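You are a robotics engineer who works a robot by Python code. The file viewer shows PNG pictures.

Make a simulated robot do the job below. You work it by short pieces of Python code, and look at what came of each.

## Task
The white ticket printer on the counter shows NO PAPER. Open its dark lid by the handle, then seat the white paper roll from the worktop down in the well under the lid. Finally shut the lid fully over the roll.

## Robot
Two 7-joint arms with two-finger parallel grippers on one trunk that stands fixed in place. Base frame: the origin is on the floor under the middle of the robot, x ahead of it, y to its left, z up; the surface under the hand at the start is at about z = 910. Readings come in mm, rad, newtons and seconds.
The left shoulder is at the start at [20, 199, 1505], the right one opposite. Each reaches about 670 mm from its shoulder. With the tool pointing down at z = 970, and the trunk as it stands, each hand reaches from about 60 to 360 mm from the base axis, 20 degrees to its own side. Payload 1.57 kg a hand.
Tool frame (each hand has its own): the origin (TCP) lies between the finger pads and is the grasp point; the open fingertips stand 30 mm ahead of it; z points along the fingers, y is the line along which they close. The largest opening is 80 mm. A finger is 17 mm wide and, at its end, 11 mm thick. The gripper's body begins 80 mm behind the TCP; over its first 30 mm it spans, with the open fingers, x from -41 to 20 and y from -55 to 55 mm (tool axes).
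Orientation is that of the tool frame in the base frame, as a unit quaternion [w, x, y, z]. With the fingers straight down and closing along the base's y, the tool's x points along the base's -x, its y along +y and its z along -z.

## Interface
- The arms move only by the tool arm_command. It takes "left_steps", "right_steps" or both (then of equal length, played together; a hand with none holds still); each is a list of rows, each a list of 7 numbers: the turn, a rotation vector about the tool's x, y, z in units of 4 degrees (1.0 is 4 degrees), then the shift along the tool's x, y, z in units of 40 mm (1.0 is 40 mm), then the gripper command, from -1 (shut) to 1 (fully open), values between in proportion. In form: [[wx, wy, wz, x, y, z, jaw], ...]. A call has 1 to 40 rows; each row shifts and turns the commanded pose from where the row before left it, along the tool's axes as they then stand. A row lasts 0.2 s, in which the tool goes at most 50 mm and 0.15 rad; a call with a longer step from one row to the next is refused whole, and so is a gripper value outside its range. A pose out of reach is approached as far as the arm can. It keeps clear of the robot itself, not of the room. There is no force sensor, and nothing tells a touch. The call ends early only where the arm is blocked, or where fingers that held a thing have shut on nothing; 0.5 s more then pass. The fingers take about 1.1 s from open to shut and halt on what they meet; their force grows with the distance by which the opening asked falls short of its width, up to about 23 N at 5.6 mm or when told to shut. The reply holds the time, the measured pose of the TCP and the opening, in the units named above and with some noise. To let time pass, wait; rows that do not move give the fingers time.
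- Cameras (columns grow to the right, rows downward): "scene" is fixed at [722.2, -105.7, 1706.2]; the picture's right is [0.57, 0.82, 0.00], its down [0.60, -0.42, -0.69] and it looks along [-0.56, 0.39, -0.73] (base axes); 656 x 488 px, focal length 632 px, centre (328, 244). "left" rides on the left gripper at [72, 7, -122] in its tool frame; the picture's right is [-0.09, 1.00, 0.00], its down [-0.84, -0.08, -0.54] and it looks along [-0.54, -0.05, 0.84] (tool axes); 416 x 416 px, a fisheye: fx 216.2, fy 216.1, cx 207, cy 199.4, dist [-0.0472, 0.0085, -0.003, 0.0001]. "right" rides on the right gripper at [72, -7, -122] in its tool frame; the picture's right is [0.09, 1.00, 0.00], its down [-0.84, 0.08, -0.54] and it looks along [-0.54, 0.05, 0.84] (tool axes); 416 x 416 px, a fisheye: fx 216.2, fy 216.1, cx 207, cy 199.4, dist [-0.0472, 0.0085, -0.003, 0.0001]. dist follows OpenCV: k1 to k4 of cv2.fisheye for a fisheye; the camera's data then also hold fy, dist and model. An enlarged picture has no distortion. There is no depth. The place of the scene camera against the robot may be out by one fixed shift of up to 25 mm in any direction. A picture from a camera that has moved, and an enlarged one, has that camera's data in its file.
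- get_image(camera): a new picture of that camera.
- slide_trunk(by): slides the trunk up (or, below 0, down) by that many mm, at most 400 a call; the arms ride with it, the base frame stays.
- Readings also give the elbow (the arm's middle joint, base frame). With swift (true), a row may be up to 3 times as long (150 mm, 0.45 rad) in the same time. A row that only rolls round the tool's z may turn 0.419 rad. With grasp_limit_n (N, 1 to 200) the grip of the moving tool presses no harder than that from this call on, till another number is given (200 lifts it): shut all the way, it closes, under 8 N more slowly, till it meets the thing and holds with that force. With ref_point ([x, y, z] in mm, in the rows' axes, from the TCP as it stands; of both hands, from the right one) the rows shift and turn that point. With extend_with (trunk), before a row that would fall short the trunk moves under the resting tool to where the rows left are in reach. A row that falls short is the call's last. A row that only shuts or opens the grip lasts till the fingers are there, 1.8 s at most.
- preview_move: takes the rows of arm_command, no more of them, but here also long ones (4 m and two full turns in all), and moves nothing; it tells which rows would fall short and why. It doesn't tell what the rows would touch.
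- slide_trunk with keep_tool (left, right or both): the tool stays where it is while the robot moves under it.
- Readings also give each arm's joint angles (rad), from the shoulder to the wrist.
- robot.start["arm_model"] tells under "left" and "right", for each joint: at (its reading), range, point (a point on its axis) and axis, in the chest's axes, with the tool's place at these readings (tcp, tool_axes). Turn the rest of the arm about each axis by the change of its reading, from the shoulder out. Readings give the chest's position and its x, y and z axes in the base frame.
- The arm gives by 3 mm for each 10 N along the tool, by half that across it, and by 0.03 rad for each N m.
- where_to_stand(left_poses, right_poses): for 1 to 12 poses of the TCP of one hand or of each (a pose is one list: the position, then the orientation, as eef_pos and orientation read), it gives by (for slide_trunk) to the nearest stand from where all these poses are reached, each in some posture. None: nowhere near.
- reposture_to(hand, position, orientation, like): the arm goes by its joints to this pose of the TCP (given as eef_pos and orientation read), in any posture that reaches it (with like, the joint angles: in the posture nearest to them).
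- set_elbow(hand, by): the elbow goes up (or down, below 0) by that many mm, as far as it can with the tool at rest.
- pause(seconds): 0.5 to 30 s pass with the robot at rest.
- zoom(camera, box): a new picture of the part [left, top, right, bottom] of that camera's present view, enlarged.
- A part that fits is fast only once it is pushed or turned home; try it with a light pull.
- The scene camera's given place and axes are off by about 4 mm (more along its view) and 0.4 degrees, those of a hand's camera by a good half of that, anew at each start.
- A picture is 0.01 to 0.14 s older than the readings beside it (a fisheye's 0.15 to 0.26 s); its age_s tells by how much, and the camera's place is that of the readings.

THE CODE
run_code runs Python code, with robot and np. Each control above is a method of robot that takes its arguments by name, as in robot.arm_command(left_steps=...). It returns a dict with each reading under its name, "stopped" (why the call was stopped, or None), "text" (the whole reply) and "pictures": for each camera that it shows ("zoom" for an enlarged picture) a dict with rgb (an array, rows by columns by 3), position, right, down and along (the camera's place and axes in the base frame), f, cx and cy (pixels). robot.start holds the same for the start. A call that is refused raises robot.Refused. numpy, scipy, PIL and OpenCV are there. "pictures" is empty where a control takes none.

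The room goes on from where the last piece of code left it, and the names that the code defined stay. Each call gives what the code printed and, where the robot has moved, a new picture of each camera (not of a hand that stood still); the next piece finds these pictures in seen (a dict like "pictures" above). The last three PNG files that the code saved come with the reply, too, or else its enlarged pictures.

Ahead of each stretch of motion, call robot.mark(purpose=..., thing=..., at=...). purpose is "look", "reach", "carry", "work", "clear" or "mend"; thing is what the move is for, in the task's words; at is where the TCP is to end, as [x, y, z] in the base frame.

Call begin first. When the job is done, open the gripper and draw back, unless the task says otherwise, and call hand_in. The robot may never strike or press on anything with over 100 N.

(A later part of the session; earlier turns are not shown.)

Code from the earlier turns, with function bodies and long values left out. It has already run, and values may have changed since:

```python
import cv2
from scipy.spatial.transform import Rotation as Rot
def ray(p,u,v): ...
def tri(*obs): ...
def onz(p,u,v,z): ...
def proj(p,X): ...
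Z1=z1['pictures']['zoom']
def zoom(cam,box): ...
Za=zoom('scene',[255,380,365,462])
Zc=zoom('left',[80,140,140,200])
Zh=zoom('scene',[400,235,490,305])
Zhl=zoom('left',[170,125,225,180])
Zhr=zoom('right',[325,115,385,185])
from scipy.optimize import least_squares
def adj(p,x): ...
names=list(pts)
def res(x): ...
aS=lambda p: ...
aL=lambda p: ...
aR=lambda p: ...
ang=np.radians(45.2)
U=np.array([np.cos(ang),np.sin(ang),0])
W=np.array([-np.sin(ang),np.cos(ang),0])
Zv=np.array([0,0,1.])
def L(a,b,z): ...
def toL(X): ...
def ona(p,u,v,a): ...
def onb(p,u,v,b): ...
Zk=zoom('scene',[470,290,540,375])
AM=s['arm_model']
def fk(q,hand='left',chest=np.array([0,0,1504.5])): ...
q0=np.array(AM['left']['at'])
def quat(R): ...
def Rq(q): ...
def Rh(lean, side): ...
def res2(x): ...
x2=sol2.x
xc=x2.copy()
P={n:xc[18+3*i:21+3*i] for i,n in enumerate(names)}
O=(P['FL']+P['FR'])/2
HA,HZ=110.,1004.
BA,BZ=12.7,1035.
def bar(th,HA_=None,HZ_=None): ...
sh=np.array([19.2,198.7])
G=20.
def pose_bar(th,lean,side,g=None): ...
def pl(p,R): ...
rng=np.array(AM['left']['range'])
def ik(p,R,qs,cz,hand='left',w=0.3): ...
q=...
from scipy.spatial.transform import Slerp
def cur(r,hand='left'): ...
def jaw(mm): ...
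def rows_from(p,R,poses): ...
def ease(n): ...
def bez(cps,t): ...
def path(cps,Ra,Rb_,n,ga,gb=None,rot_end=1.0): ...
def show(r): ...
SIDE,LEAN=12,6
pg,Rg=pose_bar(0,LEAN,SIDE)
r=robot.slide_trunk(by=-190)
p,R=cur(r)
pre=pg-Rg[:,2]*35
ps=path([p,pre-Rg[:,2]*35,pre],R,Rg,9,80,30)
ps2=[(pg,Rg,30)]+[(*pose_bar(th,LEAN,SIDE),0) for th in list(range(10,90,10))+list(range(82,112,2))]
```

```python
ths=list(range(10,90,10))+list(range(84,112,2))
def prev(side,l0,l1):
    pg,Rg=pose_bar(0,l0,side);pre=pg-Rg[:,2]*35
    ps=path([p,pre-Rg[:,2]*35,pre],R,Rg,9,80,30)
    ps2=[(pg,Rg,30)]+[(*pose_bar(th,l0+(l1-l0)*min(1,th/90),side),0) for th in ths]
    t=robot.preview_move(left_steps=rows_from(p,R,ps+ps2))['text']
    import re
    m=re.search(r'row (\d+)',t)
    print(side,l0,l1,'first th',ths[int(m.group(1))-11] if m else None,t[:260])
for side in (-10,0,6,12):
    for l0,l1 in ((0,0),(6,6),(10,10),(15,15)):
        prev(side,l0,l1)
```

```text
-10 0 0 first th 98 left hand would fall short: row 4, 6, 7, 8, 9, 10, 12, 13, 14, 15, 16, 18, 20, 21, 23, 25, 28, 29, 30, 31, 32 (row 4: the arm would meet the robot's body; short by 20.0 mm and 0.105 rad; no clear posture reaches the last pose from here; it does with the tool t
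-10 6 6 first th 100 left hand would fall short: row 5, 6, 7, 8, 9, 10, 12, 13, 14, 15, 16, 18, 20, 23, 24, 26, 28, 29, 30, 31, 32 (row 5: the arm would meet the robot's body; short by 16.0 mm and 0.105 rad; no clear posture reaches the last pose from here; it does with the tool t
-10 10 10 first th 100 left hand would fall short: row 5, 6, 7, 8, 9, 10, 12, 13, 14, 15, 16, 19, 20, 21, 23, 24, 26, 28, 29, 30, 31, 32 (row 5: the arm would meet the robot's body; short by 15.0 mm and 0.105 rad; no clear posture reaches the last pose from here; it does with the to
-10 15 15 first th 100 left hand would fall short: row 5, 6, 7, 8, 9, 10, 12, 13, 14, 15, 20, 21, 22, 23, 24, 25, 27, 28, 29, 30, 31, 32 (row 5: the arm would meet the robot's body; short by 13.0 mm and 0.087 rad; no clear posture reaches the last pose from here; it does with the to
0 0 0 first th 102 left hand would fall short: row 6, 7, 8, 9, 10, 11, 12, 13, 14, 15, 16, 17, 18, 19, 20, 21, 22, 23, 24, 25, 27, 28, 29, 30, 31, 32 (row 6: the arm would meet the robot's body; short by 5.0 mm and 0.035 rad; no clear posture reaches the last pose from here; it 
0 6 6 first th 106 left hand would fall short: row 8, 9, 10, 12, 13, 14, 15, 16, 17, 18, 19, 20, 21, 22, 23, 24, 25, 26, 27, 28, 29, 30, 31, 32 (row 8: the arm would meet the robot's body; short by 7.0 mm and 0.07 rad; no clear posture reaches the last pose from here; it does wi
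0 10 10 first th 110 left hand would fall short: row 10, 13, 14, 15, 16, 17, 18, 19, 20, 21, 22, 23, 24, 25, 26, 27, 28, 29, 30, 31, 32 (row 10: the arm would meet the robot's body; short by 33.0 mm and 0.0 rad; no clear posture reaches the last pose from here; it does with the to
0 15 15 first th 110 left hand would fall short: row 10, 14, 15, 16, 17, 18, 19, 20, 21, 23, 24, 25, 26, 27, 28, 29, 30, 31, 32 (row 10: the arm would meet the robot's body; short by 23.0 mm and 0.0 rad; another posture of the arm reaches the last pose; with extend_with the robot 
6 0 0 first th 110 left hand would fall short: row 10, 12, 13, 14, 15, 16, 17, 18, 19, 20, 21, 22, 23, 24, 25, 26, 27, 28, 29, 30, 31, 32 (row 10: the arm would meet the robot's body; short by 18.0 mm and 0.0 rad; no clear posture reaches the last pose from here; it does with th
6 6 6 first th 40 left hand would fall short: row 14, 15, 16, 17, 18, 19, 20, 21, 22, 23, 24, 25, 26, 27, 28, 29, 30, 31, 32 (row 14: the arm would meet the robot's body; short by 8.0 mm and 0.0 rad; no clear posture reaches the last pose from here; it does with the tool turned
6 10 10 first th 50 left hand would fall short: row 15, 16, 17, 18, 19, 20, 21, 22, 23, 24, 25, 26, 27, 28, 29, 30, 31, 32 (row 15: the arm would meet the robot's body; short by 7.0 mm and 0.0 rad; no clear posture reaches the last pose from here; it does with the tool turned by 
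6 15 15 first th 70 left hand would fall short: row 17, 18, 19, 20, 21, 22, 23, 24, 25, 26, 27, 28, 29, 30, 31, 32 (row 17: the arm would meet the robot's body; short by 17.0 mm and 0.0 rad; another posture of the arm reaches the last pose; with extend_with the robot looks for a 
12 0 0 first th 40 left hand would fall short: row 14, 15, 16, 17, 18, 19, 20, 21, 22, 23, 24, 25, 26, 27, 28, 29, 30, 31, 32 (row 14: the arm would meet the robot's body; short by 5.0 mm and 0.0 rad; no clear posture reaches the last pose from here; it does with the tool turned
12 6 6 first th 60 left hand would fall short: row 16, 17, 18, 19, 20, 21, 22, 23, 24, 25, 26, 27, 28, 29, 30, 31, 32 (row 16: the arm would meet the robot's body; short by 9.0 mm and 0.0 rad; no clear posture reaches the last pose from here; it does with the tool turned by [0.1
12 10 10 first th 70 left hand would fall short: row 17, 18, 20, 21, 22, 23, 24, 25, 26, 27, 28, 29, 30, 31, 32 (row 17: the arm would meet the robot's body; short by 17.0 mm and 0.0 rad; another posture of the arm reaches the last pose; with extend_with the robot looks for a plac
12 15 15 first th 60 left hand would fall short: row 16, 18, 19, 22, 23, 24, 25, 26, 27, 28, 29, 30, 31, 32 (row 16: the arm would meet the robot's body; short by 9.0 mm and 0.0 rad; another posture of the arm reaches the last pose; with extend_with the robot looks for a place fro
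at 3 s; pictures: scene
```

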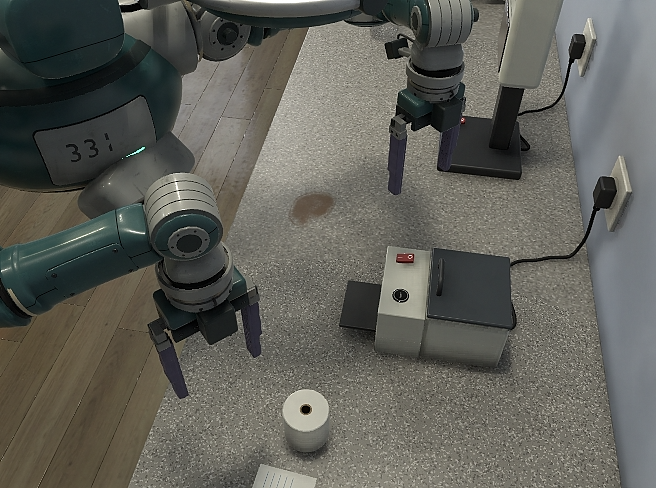

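```python
import re
ths=list(range(8,84,8))+list(range(84,112,2))
def prev(side,l0,l1,dz=0,side1=None):
    side1=side if side1 is None else side1
    pg,Rg=pose_bar(0,l0,side);pre=pg-Rg[:,2]*35
    ps=path([p,pre-Rg[:,2]*35,pre],R,Rg,9,80,30)
    ps2=[(pg,Rg,30)]+[(*pose_bar(th,l0+(l1-l0)*min(1,th/90),side+(side1-side)*min(1,th/90)),0) for th in ths]
    al=[(a-Zv*dz,b,c) for a,b,c in ps+ps2]
    t=robot.preview_move(left_steps=rows_from(p,R,al))['text']
    m=re.search(r'row ([\d, ]+)\(',t)
    bad=[(ths[int(k)-11] if int(k)>10 else -int(k)) for k in m.group(1).split(',')] if m else None
    print(side,side1,l0,l1,dz,bad,t[t.find('('):][:90])
for dz in (0,30,60):
  for side in (12,20,28,35):
    for l0,l1 in ((5,5),(8,8),(12,12)):
        prev(side,l0,l1,dz)
```

```text
12 12 5 5 0 [56, 64, 72, 80, 84, 86, 88, 90, 92, 94, 96, 98, 100, 102, 104, 106, 108, 110] (row 17: the arm would meet the robot's body; short by 6.0 mm and 0.0 rad; no clear postur
12 12 8 8 0 [64, 72, 80, 84, 88, 90, 92, 94, 96, 98, 100, 102, 104, 106, 110] (row 18: the arm would meet the robot's body; short by 7.0 mm and 0.0 rad; no clear postur
12 12 12 12 0 [72, 80, 84, 86, 88, 90, 92, 94, 96, 98, 100, 102, 104, 106, 108, 110] (row 19: the arm would meet the robot's body; short by 4.0 mm and 0.0 rad; another posture
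20 20 5 5 0 [72, 80, 84, 90, 92, 94, 96, 98, 100, 102, 104, 106, 108, 110] (row 19: the arm would meet the robot's body; short by 14.0 mm and 0.0 rad; no clear postu
20 20 8 8 0 [110] (row 34: the arm is stretched; short by 3.0 mm and 0.0 rad; no clear posture reaches the l
20 20 12 12 0 None h
28 28 5 5 0 [102, 104, 106, 110] (row 30: the arm is stretched; short by 5.0 mm and 0.0 rad; no clear posture reaches the l
28 28 8 8 0 [108, 110] (row 33: the arm is stretched; short by 3.0 mm and 0.0 rad; no clear posture reaches the l
28 28 12 12 0 None h
35 35 5 5 0 [102, 104, 106, 110] (row 30: the arm is stretched; short by 6.0 mm and 0.0 rad; no clear posture reaches the l
35 35 8 8 0 [106, 108, 110] (row 32: the arm is stretched; short by 4.0 mm and 0.0 rad; no clear posture reaches the l
35 35 12 12 0 None h
12 12 5 5 30 [100, 102, 104, 106, 110] (row 29: the arm is stretched; short by 5.0 mm and 0.0 rad; no clear posture reaches the l
12 12 8 8 30 [106, 110] (row 32: the arm is stretched; short by 4.0 mm and 0.0 rad; no clear posture reaches the l
12 12 12 12 30 None h
20 20 5 5 30 [102, 104, 106, 110] (row 30: the arm is stretched; short by 4.0 mm and 0.0 rad; no clear posture reaches the l
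20 20 8 8 30 [72, 80, 84, 88, 90, 92, 94, 96, 98, 100, 102, 104, 106, 108, 110] (row 19: the arm would meet the robot's body; short by 5.0 mm and 0.0 rad; no clear postur
20 20 12 12 30 None h
28 28 5 5 30 [100, 102, 104, 106, 110] (row 29: the arm is stretched; short by 3.0 mm and 0.0 rad; no clear posture reaches the l
28 28 8 8 30 [106, 108, 110] (row 32: the arm is stretched; short by 3.0 mm and 0.0 rad; no clear posture reaches the l
28 28 12 12 30 None h
35 35 5 5 30 [100, 102, 104, 106, 110] (row 29: the arm is stretched; short by 3.0 mm and 0.0 rad; no clear posture reaches the l
35 35 8 8 30 [104, 106, 108, 110] (row 31: the arm is stretched; short by 4.0 mm and 0.0 rad; no clear posture reaches the l
35 35 12 12 30 None h
12 12 5 5 60 [98, 100, 102, 104, 106, 108, 110] (row 28: the arm is stretched; short by 5.0 mm and 0.0 rad; no clear posture reaches the l
12 12 8 8 60 [104, 106, 108, 110] (row 31: the arm is stretched; short by 4.0 mm and 0.0 rad; no clear posture reaches the l
12 12 12 12 60 None h
20 20 5 5 60 [100, 102, 104, 106, 108, 110] (row 29: the arm is stretched; short by 6.0 mm and 0.0 rad; no clear posture reaches the l
20 20 8 8 60 [106, 108, 110] (row 32: the arm is stretched; short by 5.0 mm and 0.0 rad; no clear posture reaches the l
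20 20 12 12 60 None h
28 28 5 5 60 [98, 100, 102, 104, 106, 108, 110] (row 28: the arm is stretched; short by 4.0 mm and 0.0 rad; no clear posture reaches the l
28 28 8 8 60 [104, 106, 108, 110] (row 31: the arm is stretched; short by 4.0 mm and 0.0 rad; no clear posture reaches the l
28 28 12 12 60 None h
35 35 5 5 60 [96, 98, 100, 102, 104, 106, 108, 110] (row 27: the arm is stretched; short by 4.0 mm and 0.0 rad; no clear posture reaches the l
35 35 8 8 60 [102, 104, 106, 108, 110] (row 30: the arm is stretched; short by 6.0 mm and 0.0 rad; no clear posture reaches the l
35 35 12 12 60 [110] (row 34: the arm is stretched; short by 6.0 mm and 0.0 rad; the last pose is in reach with
at 3 s; pictures: scene
```

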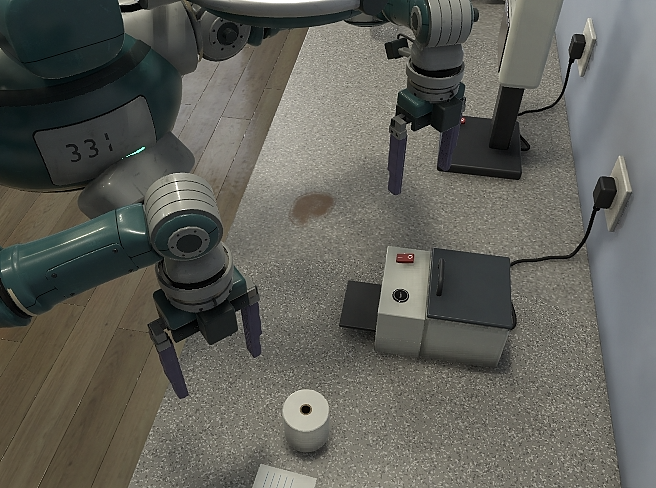

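```python
SIDE,LEAN=28,6
BB=2.0
def bar(th,HA_=None,HZ_=None):
    ha=HA if HA_ is None else HA_;hz=HZ if HZ_ is None else HZ_
    H=L(ha,BB,hz);return H+Rot.from_rotvec(W*np.radians(th)).apply(L(BA,BB,BZ)-H)
BA,BZ=12.5,1035.5;G=19.
pg,Rg=pose_bar(0,LEAN,SIDE);pre=pg-Rg[:,2]*32
robot.mark(purpose='reach',thing='handle of the dark lid',at=[float(v) for v in pg])
r=robot.arm_command(left_steps=rows_from(p,R,path([p,pre-Rg[:,2]*30,pre],R,Rg,9,80,30)));show(r)
print(toL(pre))
A1=zoom('left',[140,110,280,250]);A2=zoom('scene',[385,190,535,340]);A3=zoom('right',[340,110,416,240])
for A in (A1,aS(A2),A3):print(proj(A,L(BA,0,BZ)),proj(A,P['FL']),proj(A,P['FR']))
```

```text
time_s: 5.5
left_eef_pos: [324.8, 364.3, 1078.8]
left_orientation: [0.242, 0.381, 0.891, -0.046]
left_finger_gap: 29.9
left_joint angles: [-0.183, 1.08, 0.393, 1.862, 1.381, -1.426, -0.707]
left_elbow: [24.7, 414.7, 1210.2]
right_eef_pos: [347.9, 4.7, 1123.1]
right_orientation: [0.0, 0.0, 1.0, 0.001]
right_finger_gap: 80.1
right_joint angles: [1.407, 0.086, -1.274, 1.396, -1.787, 1.815, -1.881]
right_elbow: [258.6, -191.8, 1283.5]
left joints allow a turn about the tool's z of: [2.269, -3.84]
trunk travel left (down, up): [-690.0, 550.0]
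chest position: [-0.3, 0.5, 1317.1]
chest axes: [[1.0, 0.0, 0.0], [0.0, 1.0, 0.0], [0.0, 0.0, 1.0]]
stopped None L [   8.83   26.11 1078.8 ] zaxis 0.09018289324256559 -0.4689542608476554 yaxis 0.9947368498179672 -0.0006699475576406829
[   7.79   25.94 1080.28]
[198.54 176.78] [114.88 -54.67] [173.13 225.73]
[269.3  259.22] [241.91 190.15] [223.42 408.83]
[289.79 251.86] [372.79 156.77] [128.67 274.89]
at 6 s; pictures: scene, left, 237_zoom.png, 238_zoom.png, 239_zoom.png
```

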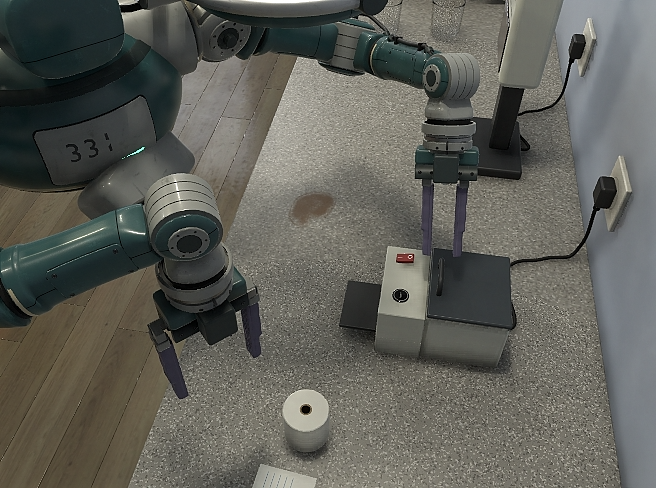

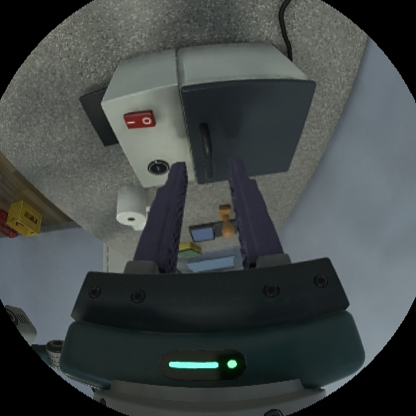

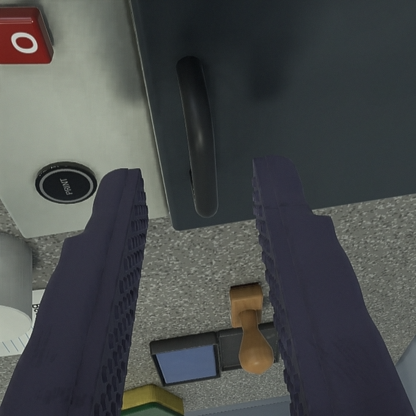

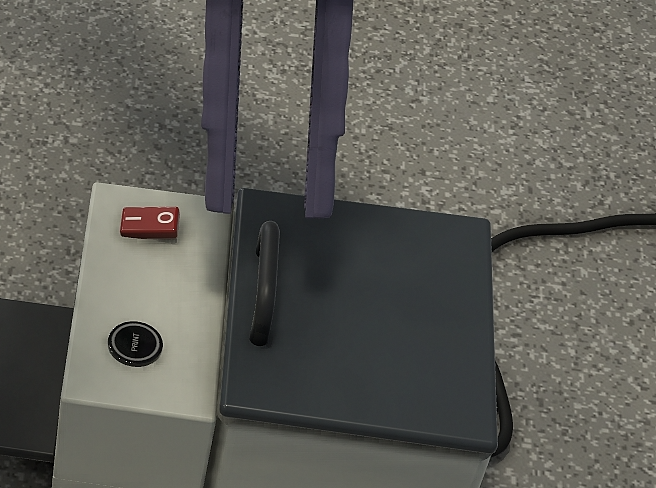

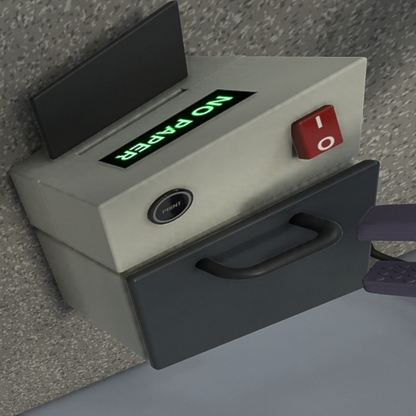

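```python
BA=13.2
pg,Rg=pose_bar(0,LEAN,SIDE)
p,R=cur(r);p=(p+pre)/2
ps=path([p,pg],R,Rg,4,30,24)+[(pg,Rg,0)]
r=robot.arm_command(left_steps=rows_from(p,R,ps),grasp_limit_n=12);show(r)
print(toL(pg))
A1=zoom('left',[140,90,280,230]);A2=zoom('scene',[385,210,535,360]);A3=zoom('right',[340,110,416,240])
```

```text
time_s: 8.0
left_eef_pos: [337.6, 355.7, 1051.1]
left_orientation: [0.243, 0.382, 0.891, -0.043]
left_finger_gap: 7.8
left_joint angles: [-0.103, 1.052, 0.232, 1.812, 1.314, -1.344, -0.716]
left_elbow: [34.0, 409.8, 1199.8]
right_eef_pos: [347.9, 4.7, 1123.0]
right_orientation: [0.0, 0.0, 1.0, 0.001]
right_finger_gap: 80.1
right_joint angles: [1.407, 0.086, -1.274, 1.396, -1.787, 1.815, -1.881]
right_elbow: [258.6, -191.8, 1283.5]
left joints allow a turn about the tool's z of: [2.269, -4.014]
trunk travel left (down, up): [-690.0, 550.0]
chest position: [-0.3, 0.5, 1317.1]
chest axes: [[1.0, 0.0, 0.0], [0.0, 1.0, 0.0], [0.0, 0.0, 1.0]]
stopped None L [  11.74   10.97 1051.1 ] zaxis 0.0958041463857366 -0.4684325031938521 yaxis 0.9940468206120704 -0.0009720103916233129
[  11.45   10.92 1052.18]
at 8 s; pictures: scene, left, 242_zoom.png, 243_zoom.png, 244_zoom.png
```

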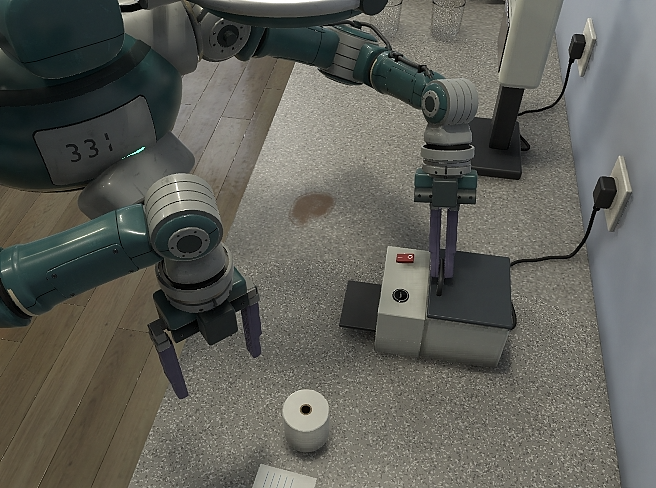

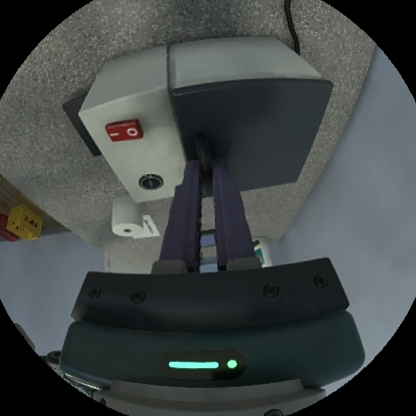

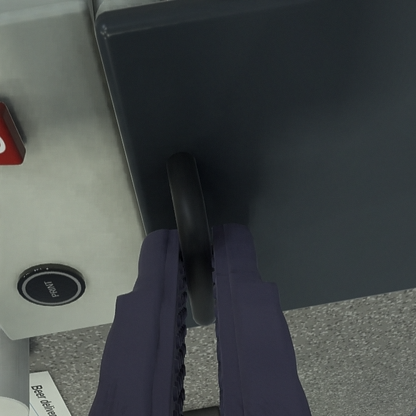

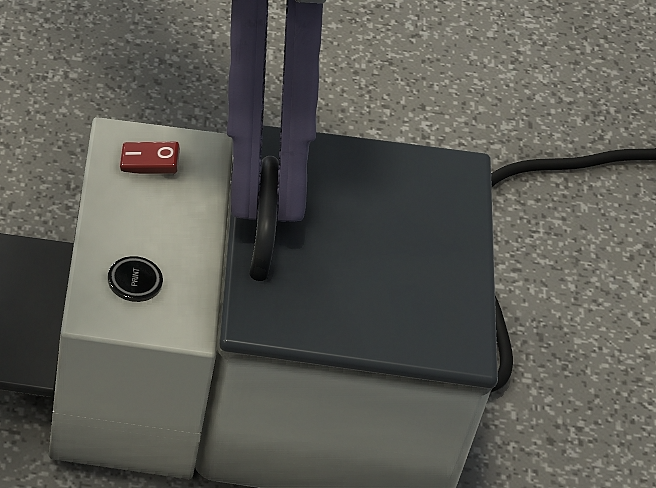

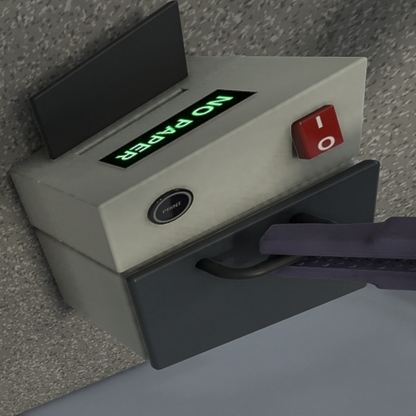

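```python
B0=zoom('scene',[360,210,560,370])
HA,HZ=111.,1005.
robot.mark(purpose='work',thing='dark lid, opened by its handle',at=[float(v) for v in pose_bar(98,LEAN,SIDE)[0]])
ps=[(*pose_bar(th,LEAN,SIDE),0) for th in (2,5,9,14,20,26,32,38,43,46)]
r=robot.arm_command(left_steps=rows_from(pg,Rg,ps));show(r)
print(toL(ps[-1][0]))
A1=zoom('left',[130,30,330,230]);A2=zoom('scene',[360,210,560,370]);A3=zoom('right',[340,110,416,240])
```

```text
time_s: 10.5
left_eef_pos: [372.1, 391.9, 1119.0]
left_orientation: [0.243, 0.379, 0.892, -0.045]
left_finger_gap: 7.9
left_joint angles: [0.356, 1.155, 0.009, 1.545, 1.426, -1.508, -0.791]
left_elbow: [77.5, 415.4, 1237.3]
right_eef_pos: [349.6, 3.5, 1123.3]
right_orientation: [0.0, 0.0, 1.0, 0.001]
right_finger_gap: 80.1
right_joint angles: [1.407, 0.086, -1.274, 1.396, -1.787, 1.815, -1.881]
right_elbow: [258.6, -191.8, 1283.5]
left joints allow a turn about the tool's z of: [2.094, -4.014]
trunk travel left (down, up): [-690.0, 550.0]
chest position: [-0.3, 0.4, 1317.1]
chest axes: [[1.0, 0.0, 0.0], [0.0, 1.0, -0.0001], [0.0, 0.0001, 1.0]]
stopped None L [  61.74   11.99 1119.  ] zaxis 0.0937337766517687 -0.46958342724114677 yaxis 0.9945809622041837 0.00433249912797644
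[  63.25   10.92 1113.22]
at 11 s; pictures: scene, left, 248_zoom.png, 249_zoom.png, 250_zoom.png
```

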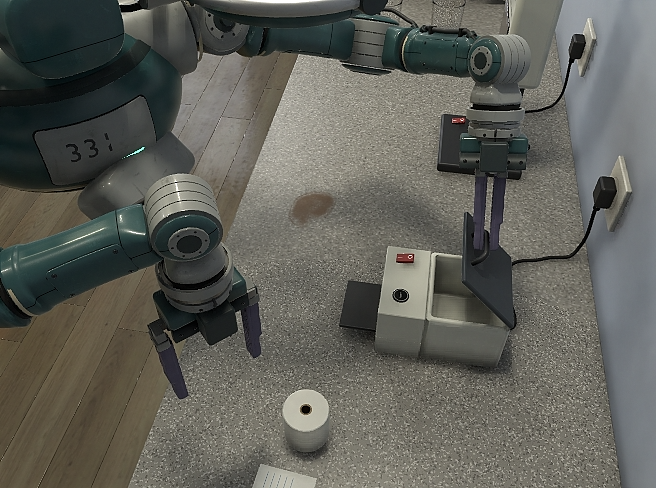

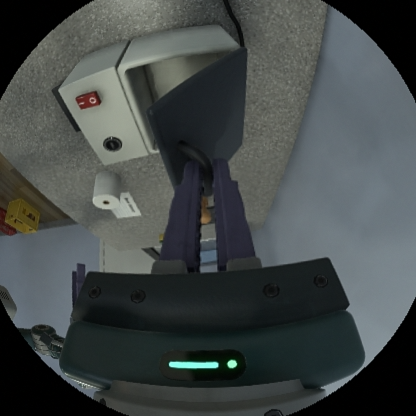

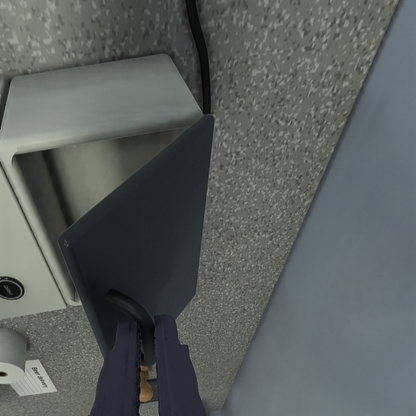

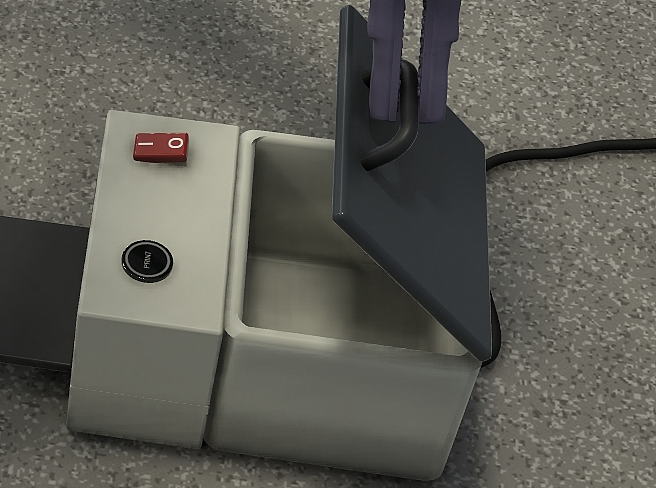

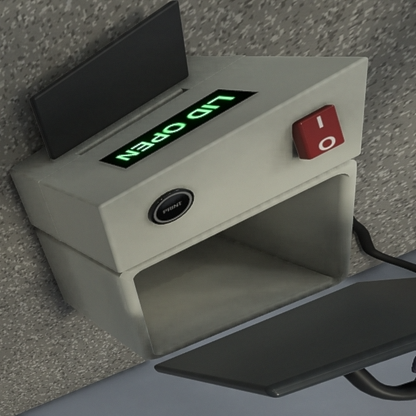

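```python
print('FR',onb(aS(A2),340,213,-63.5),'FL',onb(aS(A2),348,7,63.5),'BR',onb(aS(A2),490,357,-63.5))
print('closed FR',onb(aS(Z1),321,291,-63.5),'FL',onb(aS(Zh),247,94,63.5))
print('left cam FL',onb(A1,66,243,63.5),'BL',onb(A1,213,117,63.5))
print('print btn',toL(onz(aS(A2),147.5,259.5,1005.3)),toL(P['print']))
C1=zoom('scene',[450,205,530,275]);C2=zoom('scene',[480,295,530,340]);C3=zoom('right',[380,140,416,220])
p,R=cur(r)
print([proj(aS(C1),p+R@np.array(v)) for v in ([-8.5,-4,30],[-8.5,4,30],[8.5,4,30],[0,0,19])])
print([proj(C3,p+R@np.array(v)) for v in ([-8.5,-4,30],[-8.5,4,30],[8.5,4,30],[0,0,19])])
```

```text
FR [  35.77  -63.5  1091.96] FL [  36.75   63.5  1090.71] BR [ 113.96  -63.5  1009.4 ]
closed FR [  -0.52  -63.5  1009.67] FL [   0.17   63.5  1009.84]
left cam FL [  37.84   63.5  1092.78] BL [ 115.7    63.5  1010.98]
print btn [ -39.91  -30.57 1005.3 ] [ -40.23  -30.36 1005.27]
[array([287.48, 308.47]), array([331.2 , 310.53]), array([327.08, 282.86]), array([311.17, 240.34])]
[array([486.7 , 442.67]), array([488.06, 458.69]), array([515.75, 419.83]), array([576.27, 443.41])]
at 11 s; pictures: 252_zoom.png, 253_zoom.png, 254_zoom.png
```

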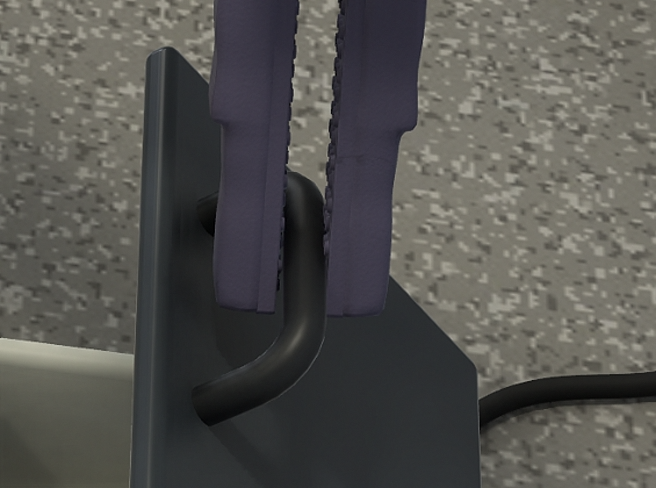

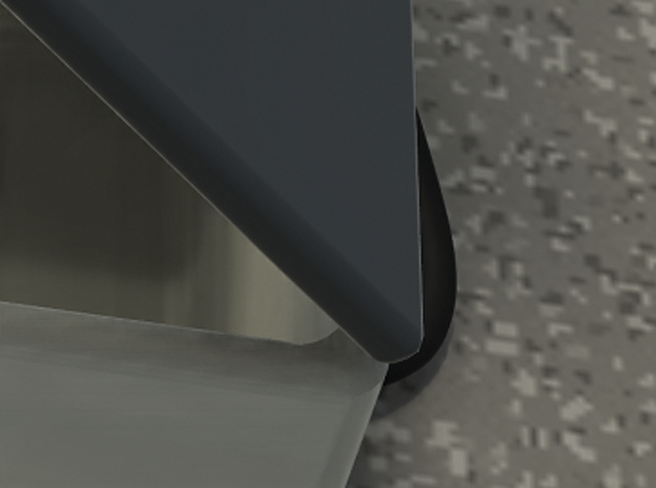

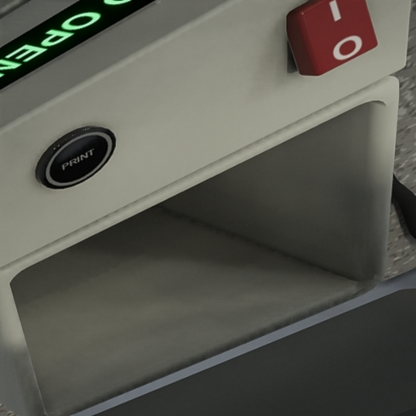

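```python
HA,HZ=113.,1007.
p,R=cur(r)
ps=[(p+bar(th)-bar(46.3),R,0) for th in (49,54,60,66,72,78,84,89,93,95)]
print(robot.preview_move(left_steps=rows_from(p,R,ps))['text'])
r=robot.arm_command(left_steps=rows_from(p,R,ps),grasp_limit_n=9);show(r)
print(toL(ps[-1][0]))
A1=zoom('left',[100,30,320,250]);A2=zoom('scene',[360,170,600,380]);A3=zoom('scene',[490,190,590,290])
```

```text
every row is in reach
time_s: 13.0
left_eef_pos: [433.8, 454.0, 1122.2]
left_orientation: [0.243, 0.376, 0.893, -0.047]
left_finger_gap: 7.9
left_joint angles: [1.127, 0.908, -0.349, 0.654, 1.148, -1.578, -1.279]
left_elbow: [172.5, 383.5, 1274.6]
right_eef_pos: [349.7, 3.8, 1123.5]
right_orientation: [0.0, 0.0, 1.0, 0.001]
right_finger_gap: 80.1
right_joint angles: [1.407, 0.086, -1.274, 1.396, -1.787, 1.815, -1.881]
right_elbow: [258.6, -191.8, 1283.5]
left joints allow a turn about the tool's z of: [1.745, -4.363]
trunk travel left (down, up): [-690.0, 550.0]
chest position: [-0.2, 0.7, 1317.1]
chest axes: [[1.0, 0.0, 0.0002], [0.0, 1.0, 0.0003], [-0.0002, -0.0003, 1.0]]
stopped None L [ 149.28   11.97 1122.2 ] zaxis 0.0916707327899189 -0.47074458244755846 yaxis 0.9950621057877811 0.009631780195263654
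[ 147.17   11.99 1124.09]
at 13 s; pictures: scene, left, 257_zoom.png, 258_zoom.png, 259_zoom.png
```

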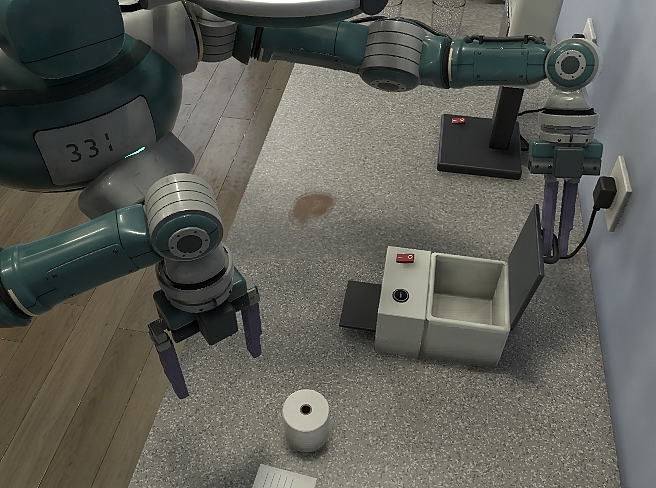

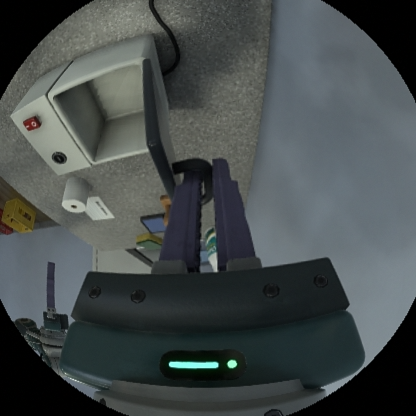

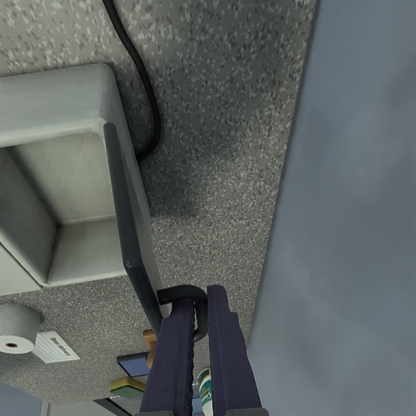

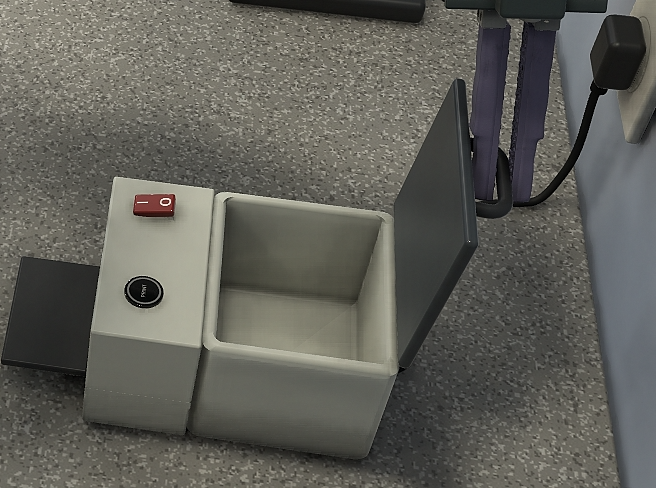

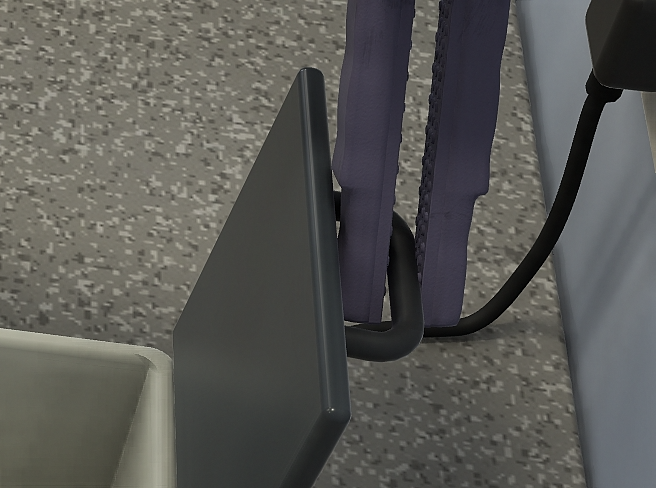

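```python
print('lid top',onb(aS(A3),331,411,-63.5),onb(aS(A3),349,415,-63.5),onb(aS(A3),305,70,63.5),onb(aS(A3),322,72,63.5),'bottom',onb(aS(A2),400,368,-63.5),onb(aS(A2),406,369,-63.5))
print('print btn',toL(onz(aS(A2),144,291,1005.3)))
for uv in [(225,197),(383,219),(386,365),(214,338)]:print('rim',toL(onz(aS(A2),*uv,1003)))
for uv in [(222,283),(357,303)]:print('floor',onb(aS(A2),*uv,55))
for uv in [(58,226),(116,215)]:print('floor L',onb(A1,*uv,-55))
print('rim L',toL(onz(A1,48,282,1003)),toL(onz(A1,102,131,1003)))
D1=zoom('scene',[415,240,525,340]);D2=zoom('left',[40,45,170,175]);D3=zoom('right',[230,125,300,195])
print(proj(D3,P['roll']))
```

```text
lid top [ 123.76  -63.5  1120.01] [ 128.29  -63.5  1119.37] [ 124.22   63.5  1119.59] [ 128.83   63.5  1119.56] bottom [ 111.85  -63.5  1005.97] [ 115.3   -63.5  1005.79]
print btn [ -39.9   -30.81 1005.3 ]
rim [   4.72   57.68 1003.  ]
rim [ 105.07   55.51 1003.  ]
rim [ 104.51  -60.4  1003.  ]
rim [   4.31  -57.6  1003.  ]
floor [ 12.98  55.   920.17]
floor [104.58  55.   917.65]
floor L [  9.96 -55.   920.69]
floor L [ 76.61 -55.   917.37]
rim L [   9.46  -56.51 1003.  ] [ 109.7    58.13 1003.  ]
[192.66 240.91]
at 13 s; pictures: 261_zoom.png, 262_zoom.png, 263_zoom.png
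```

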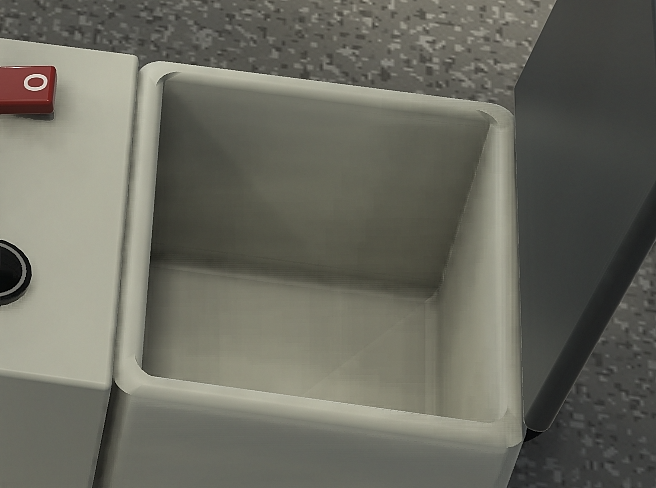

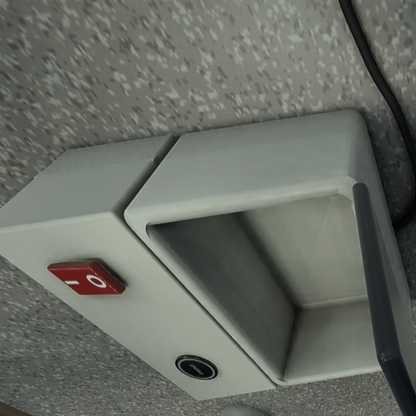

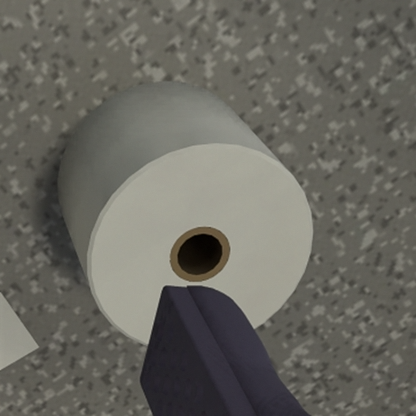

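```python
p,R=cur(r);p_open,R_open=p.copy(),R.copy()
up=p+Zv*48+W*16-U*1
ps=[(p,R,13.5)]+path([p,p+Zv*24+W*10+U*1.5,up],R,R,5,13.5)
t=robot.preview_move(left_steps=rows_from(p,R,ps))['text'];print(t)
if 'every row' in t:
    robot.mark(purpose='clear',thing='handle of the dark lid',at=[float(v) for v in up])
    r=robot.arm_command(left_steps=rows_from(p,R,ps));show(r);print(toL(up))
    A3=zoom('scene',[490,190,590,290])
```

```text
every row is in reach
time_s: 15.2
left_eef_pos: [419.9, 464.0, 1165.5]
left_orientation: [0.244, 0.381, 0.891, -0.043]
left_finger_gap: 13.6
left_joint angles: [1.239, 0.953, -0.358, 0.677, 1.124, -1.695, -1.271]
left_elbow: [167.1, 386.1, 1291.7]
right_eef_pos: [349.5, 3.5, 1123.4]
right_orientation: [0.0, 0.0, 1.0, 0.001]
right_finger_gap: 80.1
right_joint angles: [1.407, 0.086, -1.274, 1.396, -1.787, 1.815, -1.881]
right_elbow: [258.6, -191.8, 1283.5]
left joints allow a turn about the tool's z of: [1.745, -4.363]
trunk travel left (down, up): [-690.0, 550.0]
chest position: [-0.3, 0.5, 1317.1]
chest axes: [[1.0, 0.0, 0.0], [0.0, 1.0, 0.0], [0.0, 0.0, 1.0]]
stopped None L [ 146.58   28.88 1165.5 ] zaxis 0.0969505140120906 -0.4700810438156882 yaxis 0.9940130957356539 0.0011110565955257223
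[ 148.28   27.97 1170.2 ]
at 15 s; pictures: scene, left, 266_zoom.png
```

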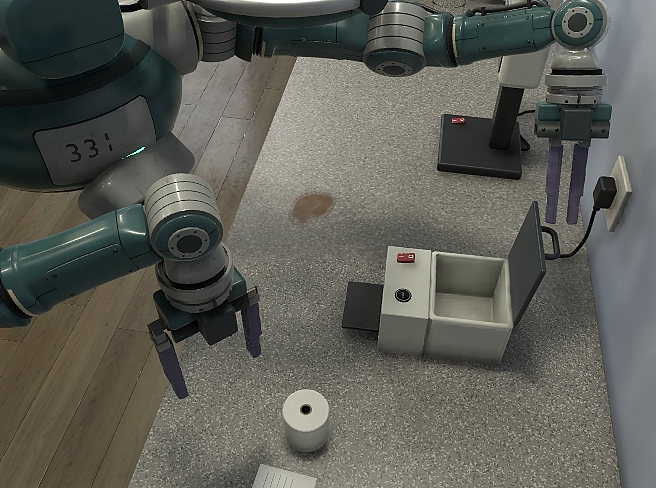

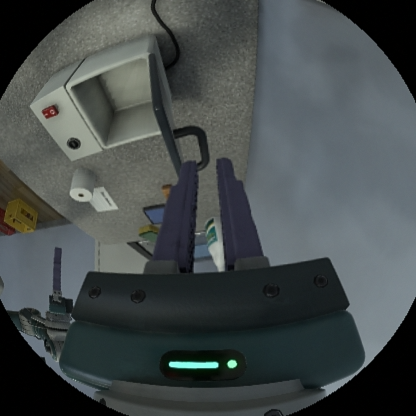

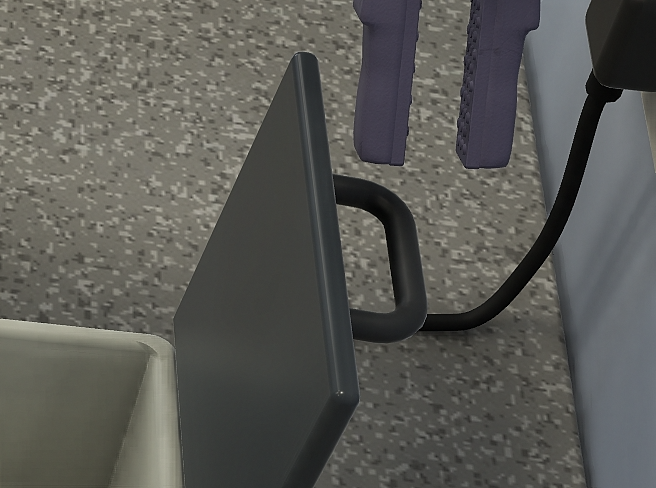

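```python
E1=zoom('scene',[360,170,600,380]);E2=zoom('right',[340,110,416,240]);E3=zoom('left',[130,70,250,190])
def track(Ia,Ib,pts_,h=14,sr=25):
    ga=cv2.cvtColor(Ia['rgb'],cv2.COLOR_RGB2GRAY);gb=cv2.cvtColor(Ib['rgb'],cv2.COLOR_RGB2GRAY)
    ga=cv2.copyMakeBorder(ga,60,60,60,60,cv2.BORDER_REPLICATE);gb=cv2.copyMakeBorder(gb,60,60,60,60,cv2.BORDER_REPLICATE);out=[]
    for u,v in pts_:
        u+=60;v+=60
        m=cv2.matchTemplate(gb[v-h-sr:v+h+sr+1,u-h-sr:u+h+sr+1],ga[v-h:v+h+1,u-h:u+h+1],cv2.TM_CCOEFF_NORMED)
        j,i=np.unravel_index(m.argmax(),m.shape);out.append((u-60+i-sr,v-60+j-sr,float(m.max())))
    return out
feat=[(144,291,1005.3),(166,203,1010.4),(114,179,1004),(91,332,1004),(217,196,1003),(207,340,1003),(392,372,1003),(22,258,932)]
tr=track(A2,E1,[(f[0],f[1]) for f in feat])
Xa=[];Xb=[]
for f,t in zip(feat,tr):
    a=toL(onz(aS(A2),*f));b=toL(onz(aS(E1),t[0],t[1],f[2]));print(a,b-a,round(t[2],2));Xa.append(a[:2]);Xb.append(b[:2])
Xa=np.array(Xa);Xb=np.array(Xb)
def rf(x):
    c,s_=np.cos(x[2]),np.sin(x[2]);return (Xa@np.array([[c,s_],[-s_,c]])+x[:2]-Xb).ravel()
so=least_squares(rf,[0,0,0],loss='soft_l1');print(so.x[:2],np.degrees(so.x[2]),so.fun)
print('lid top',onb(aS(A3),339,394,-58.5),onb(aS(A3),357,398,-58.5),onb(aS(A3),299,55,68.5))
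```

```text
[ -39.9   -30.81 1005.3 ] [3.6  0.62 0.  ] 0.73
[ -32.62   39.14 1010.4 ] [1.19 1.08 0.  ] 0.97
[ -67.69   60.56 1004.  ] [0.64 0.11 0.  ] 0.96
[ -68.13  -66.25 1004.  ] [ 4.19 -0.04  0.  ] 0.98
[  -0.43   57.69 1003.  ] [0.54 1.88 0.  ] 0.92
[   0.31  -59.79 1003.  ] [4.   2.18 0.  ] 0.95
[ 107.85  -64.9  1003.  ] [ 4.15  5.78 -0.  ] 0.97
[-124.33   44.12  932.  ] [0. 0. 0.] 0.84
[2.23 2.2 ] 1.6960182748701154 [-0.44  0.42 -0.1   0.14 -0.17  0.06  0.04  0.25 -0.01  0.29 -0.    0.05 -0.05 -0.35  0.98 -1.5 ]
lid top [ 125.72  -58.5  1121.18] [ 130.27  -58.5  1120.54] [ 122.66   68.5  1120.45]
at 15 s; pictures: 268_zoom.png, 269_zoom.png, 270_zoom.png
```

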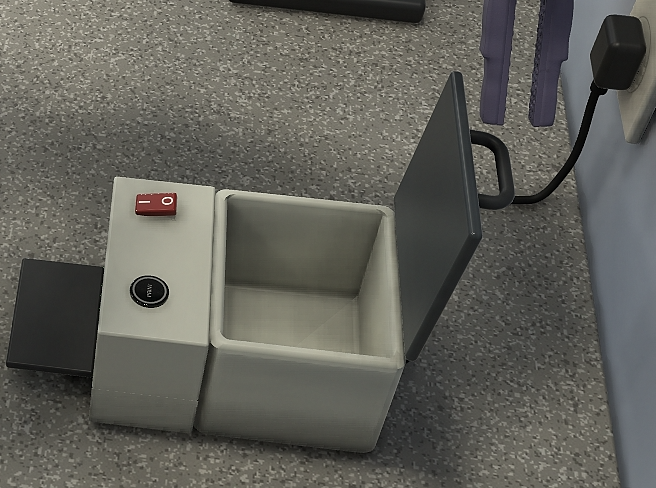

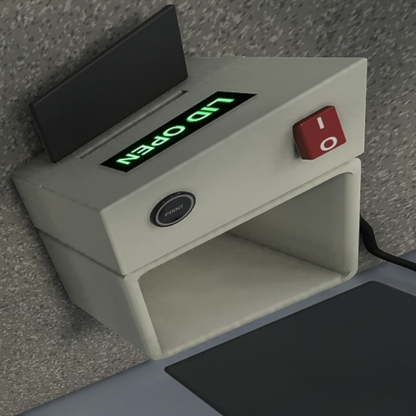

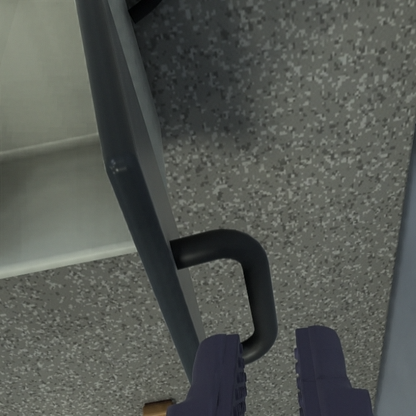

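```python
O=O+U*2.23+W*2.2;ang+=np.radians(1.7)
U=np.array([np.cos(ang),np.sin(ang),0]);W=np.array([-np.sin(ang),np.cos(ang),0]);Rb=np.column_stack([W,U,-Zv])
print(P['roll'],tri((aS(Za),303.5,176),(D3,200,254),(aL(Zc),205.5,245.7)),onz(D3,200,254,969.4))
def Ry(yaw,lean):
    y=np.array([np.cos(np.radians(yaw)),np.sin(np.radians(yaw)),0]);R0_=np.column_stack([np.cross(y,-Zv),y,-Zv])
    return Rot.from_rotvec(-y*np.radians(lean)).as_matrix()@R0_
p,R=cur(r);pr,Rr=cur(r,'right')
roll=P['roll'].copy()
def plan(yaw,lean):
    Rp=Ry(yaw,lean);Rw=Ry(np.degrees(ang)+90,lean)
    c=roll-Zv*24; pgr=c-Rp[:,2]*14
    pre=pgr+Zv*62
    a=path([p,p-U*110+Zv*8-W*20,pre+Zv*90,pre],R,Rp,16,13.5,80)
    cw=L(55.5,0,969.4+7.5-24);pw=cw-Rw[:,2]*14;over=pw+Zv*105
    b=[(pgr,Rp,80)]+path([pgr,pgr+Zv*150,over-W*120+Zv*15,over],Rp,Rw,14,0)+path([over,pw],Rw,Rw,4,0)
    return a,b
for yaw in (70,90,110):
  for lean in (0,8,15):
    a,b=plan(yaw,lean)
    rr=path([pr,np.array([320,-150,1130.])],Rr,Rr,10,80);rr+=[rr[-1]]*(len(a+b)-10)
    print(yaw,lean,robot.preview_move(left_steps=rows_from(p,R,a+b),right_steps=rows_from(pr,Rr,rr))['text'][:300])
a,b=plan(90,8)
for pp,RR,g in a:
    tips=[toL(pp+RR@np.array([x,y,30])) for x in(-8.5,8.5) for y in(-g/2-12,g/2+12)]
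    print(toL(pp),round(g),np.min(tips,0),np.max(tips,0))
```

```text
[385.06  91.03 969.45] (array([385.93,  91.66, 971.43]), array([1.24, 2.17, 1.71])) [388.65  93.96 969.4 ]
70 0 every row is in reach
70 8 every row is in reach
70 15 every row is in reach
90 0 every row is in reach
90 8 every row is in reach
90 15 every row is in reach
110 0 every row is in reach
110 8 every row is in reach
110 15 every row is in reach
[ 132.61   19.43 1166.1 ] 17 [ 114.49   -1.95 1133.65] [ 156.08   13.16 1145.57]
[ 115.88   13.6  1166.06] 21 [  96.06   -8.15 1133.5 ] [ 141.48    8.67 1145.18]
[  95.09    4.04 1164.85] 27 [  72.66  -18.37 1132.24] [ 123.76    0.92 1143.53]
[  70.68   -9.75 1162.04] 33 [  45.17  -33.13 1129.42] [ 102.88  -10.56 1140.17]
[  43.37  -27.75 1157.28] 39 [  14.57  -52.48 1124.73] [  79.27  -25.71 1134.75]
[  14.17  -49.39 1150.38] 46 [ -18.    -75.88 1117.96] [  53.77  -43.97 1127.12]
[ -15.7   -73.64 1141.3 ] 54 [ -51.21 -102.3  1109.07] [  27.47  -64.33 1117.25]
[ -44.9   -99.1  1130.16] 61 [ -83.58 -130.31 1098.16] [   1.56  -85.45 1105.3 ]
[ -72.1  -124.2  1117.23] 68 [-113.69 -158.3  1085.5 ] [ -22.73 -105.86 1091.6 ]
[ -96.12 -147.38 1102.93] 76 [-140.27 -184.62 1071.45] [ -44.3  -124.14 1076.57]
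[-116.05 -167.35 1087.77] 80 [-161.24 -207.18 1056.51] [ -63.43 -139.8  1060.77]
[-131.4  -183.17 1072.36] 80 [-175.63 -224.4  1041.2 ] [ -80.03 -152.63 1044.91]
[-142.1  -194.47 1057.33] 80 [-185.37 -236.89 1026.17] [ -92.06 -161.29 1029.6 ]
[-148.57 -201.43 1043.37] 80 [-190.93 -244.83 1012.27] [ -99.83 -166.   1015.35]
[-151.63 -204.77 1031.15] 80 [-193.17 -248.93 1000.15] [-104.07 -167.52 1002.86]
[-152.38 -205.59 1021.31] 80 [-193.25 -250.32  990.42] [-105.81 -166.97  992.79]
at 15 s; pictures: scene
```

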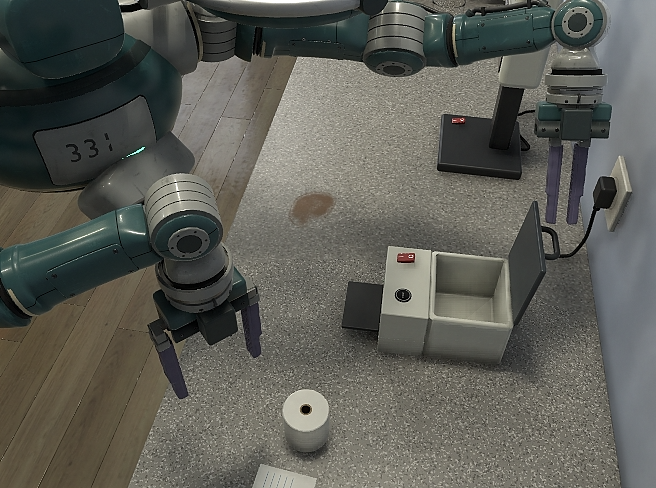

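```python
roll=np.array([386.,91.8,969.5])
YAW,RL=95,8
Rp=Ry(YAW,RL);pgr=roll-Zv*24-Rp[:,2]*14;pre=pgr+Zv*60
a=path([p,p-U*110+Zv*22-W*20,pre+Zv*90,pre],R,Rp,16,13.5,80)
rr=path([pr,np.array([325,-145,1125.])],Rr,Rr,9,80);rr+=[rr[-1]]*(len(a)-9)
robot.mark(purpose='reach',thing='white paper roll',at=[float(v) for v in pgr])
r=robot.arm_command(left_steps=rows_from(p,R,a),right_steps=rows_from(pr,Rr,rr));show(r);print(pre)
F1=zoom('left',[140,110,280,250]);F2=zoom('scene',[235,330,385,470])
print(proj(F1,roll),proj(aS(F2),roll))
```

```text
time_s: 18.7
left_eef_pos: [386.0, 92.1, 1020.7]
left_orientation: [0.07, -0.044, 0.997, -0.001]
left_finger_gap: 79.7
left_joint angles: [0.951, 0.349, -1.038, 1.566, 0.85, -1.737, 1.045]
left_elbow: [218.2, 260.4, 1192.5]
right_eef_pos: [324.7, -144.9, 1125.5]
right_orientation: [0.0, 0.0, 1.0, 0.001]
right_finger_gap: 80.1
right_joint angles: [1.47, 0.717, -1.36, 1.908, -1.595, 1.733, -1.96]
right_elbow: [218.2, -335.3, 1301.0]
left joints allow a turn about the tool's z of: [4.189, -2.443]
right joints allow a turn about the tool's z of: [4.887, -1.047]
trunk travel left (down, up): [-690.0, 550.0]
chest position: [0.1, 0.6, 1315.4]
chest axes: [[1.0, 0.0, 0.0], [0.0, 1.0, 0.0], [0.0, 0.0, 1.0]]
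stopped None L [-149.63 -206.97 1020.7 ] zaxis 0.09839009944272334 -0.0990499900183575 yaxis 0.6675345615287481 0.7445342395103391
[ 384.06   91.63 1019.36]
[198.46 151.29] [316.61 277.58]
at 19 s; pictures: scene, right, left, 282_zoom.png, 283_zoom.png
```

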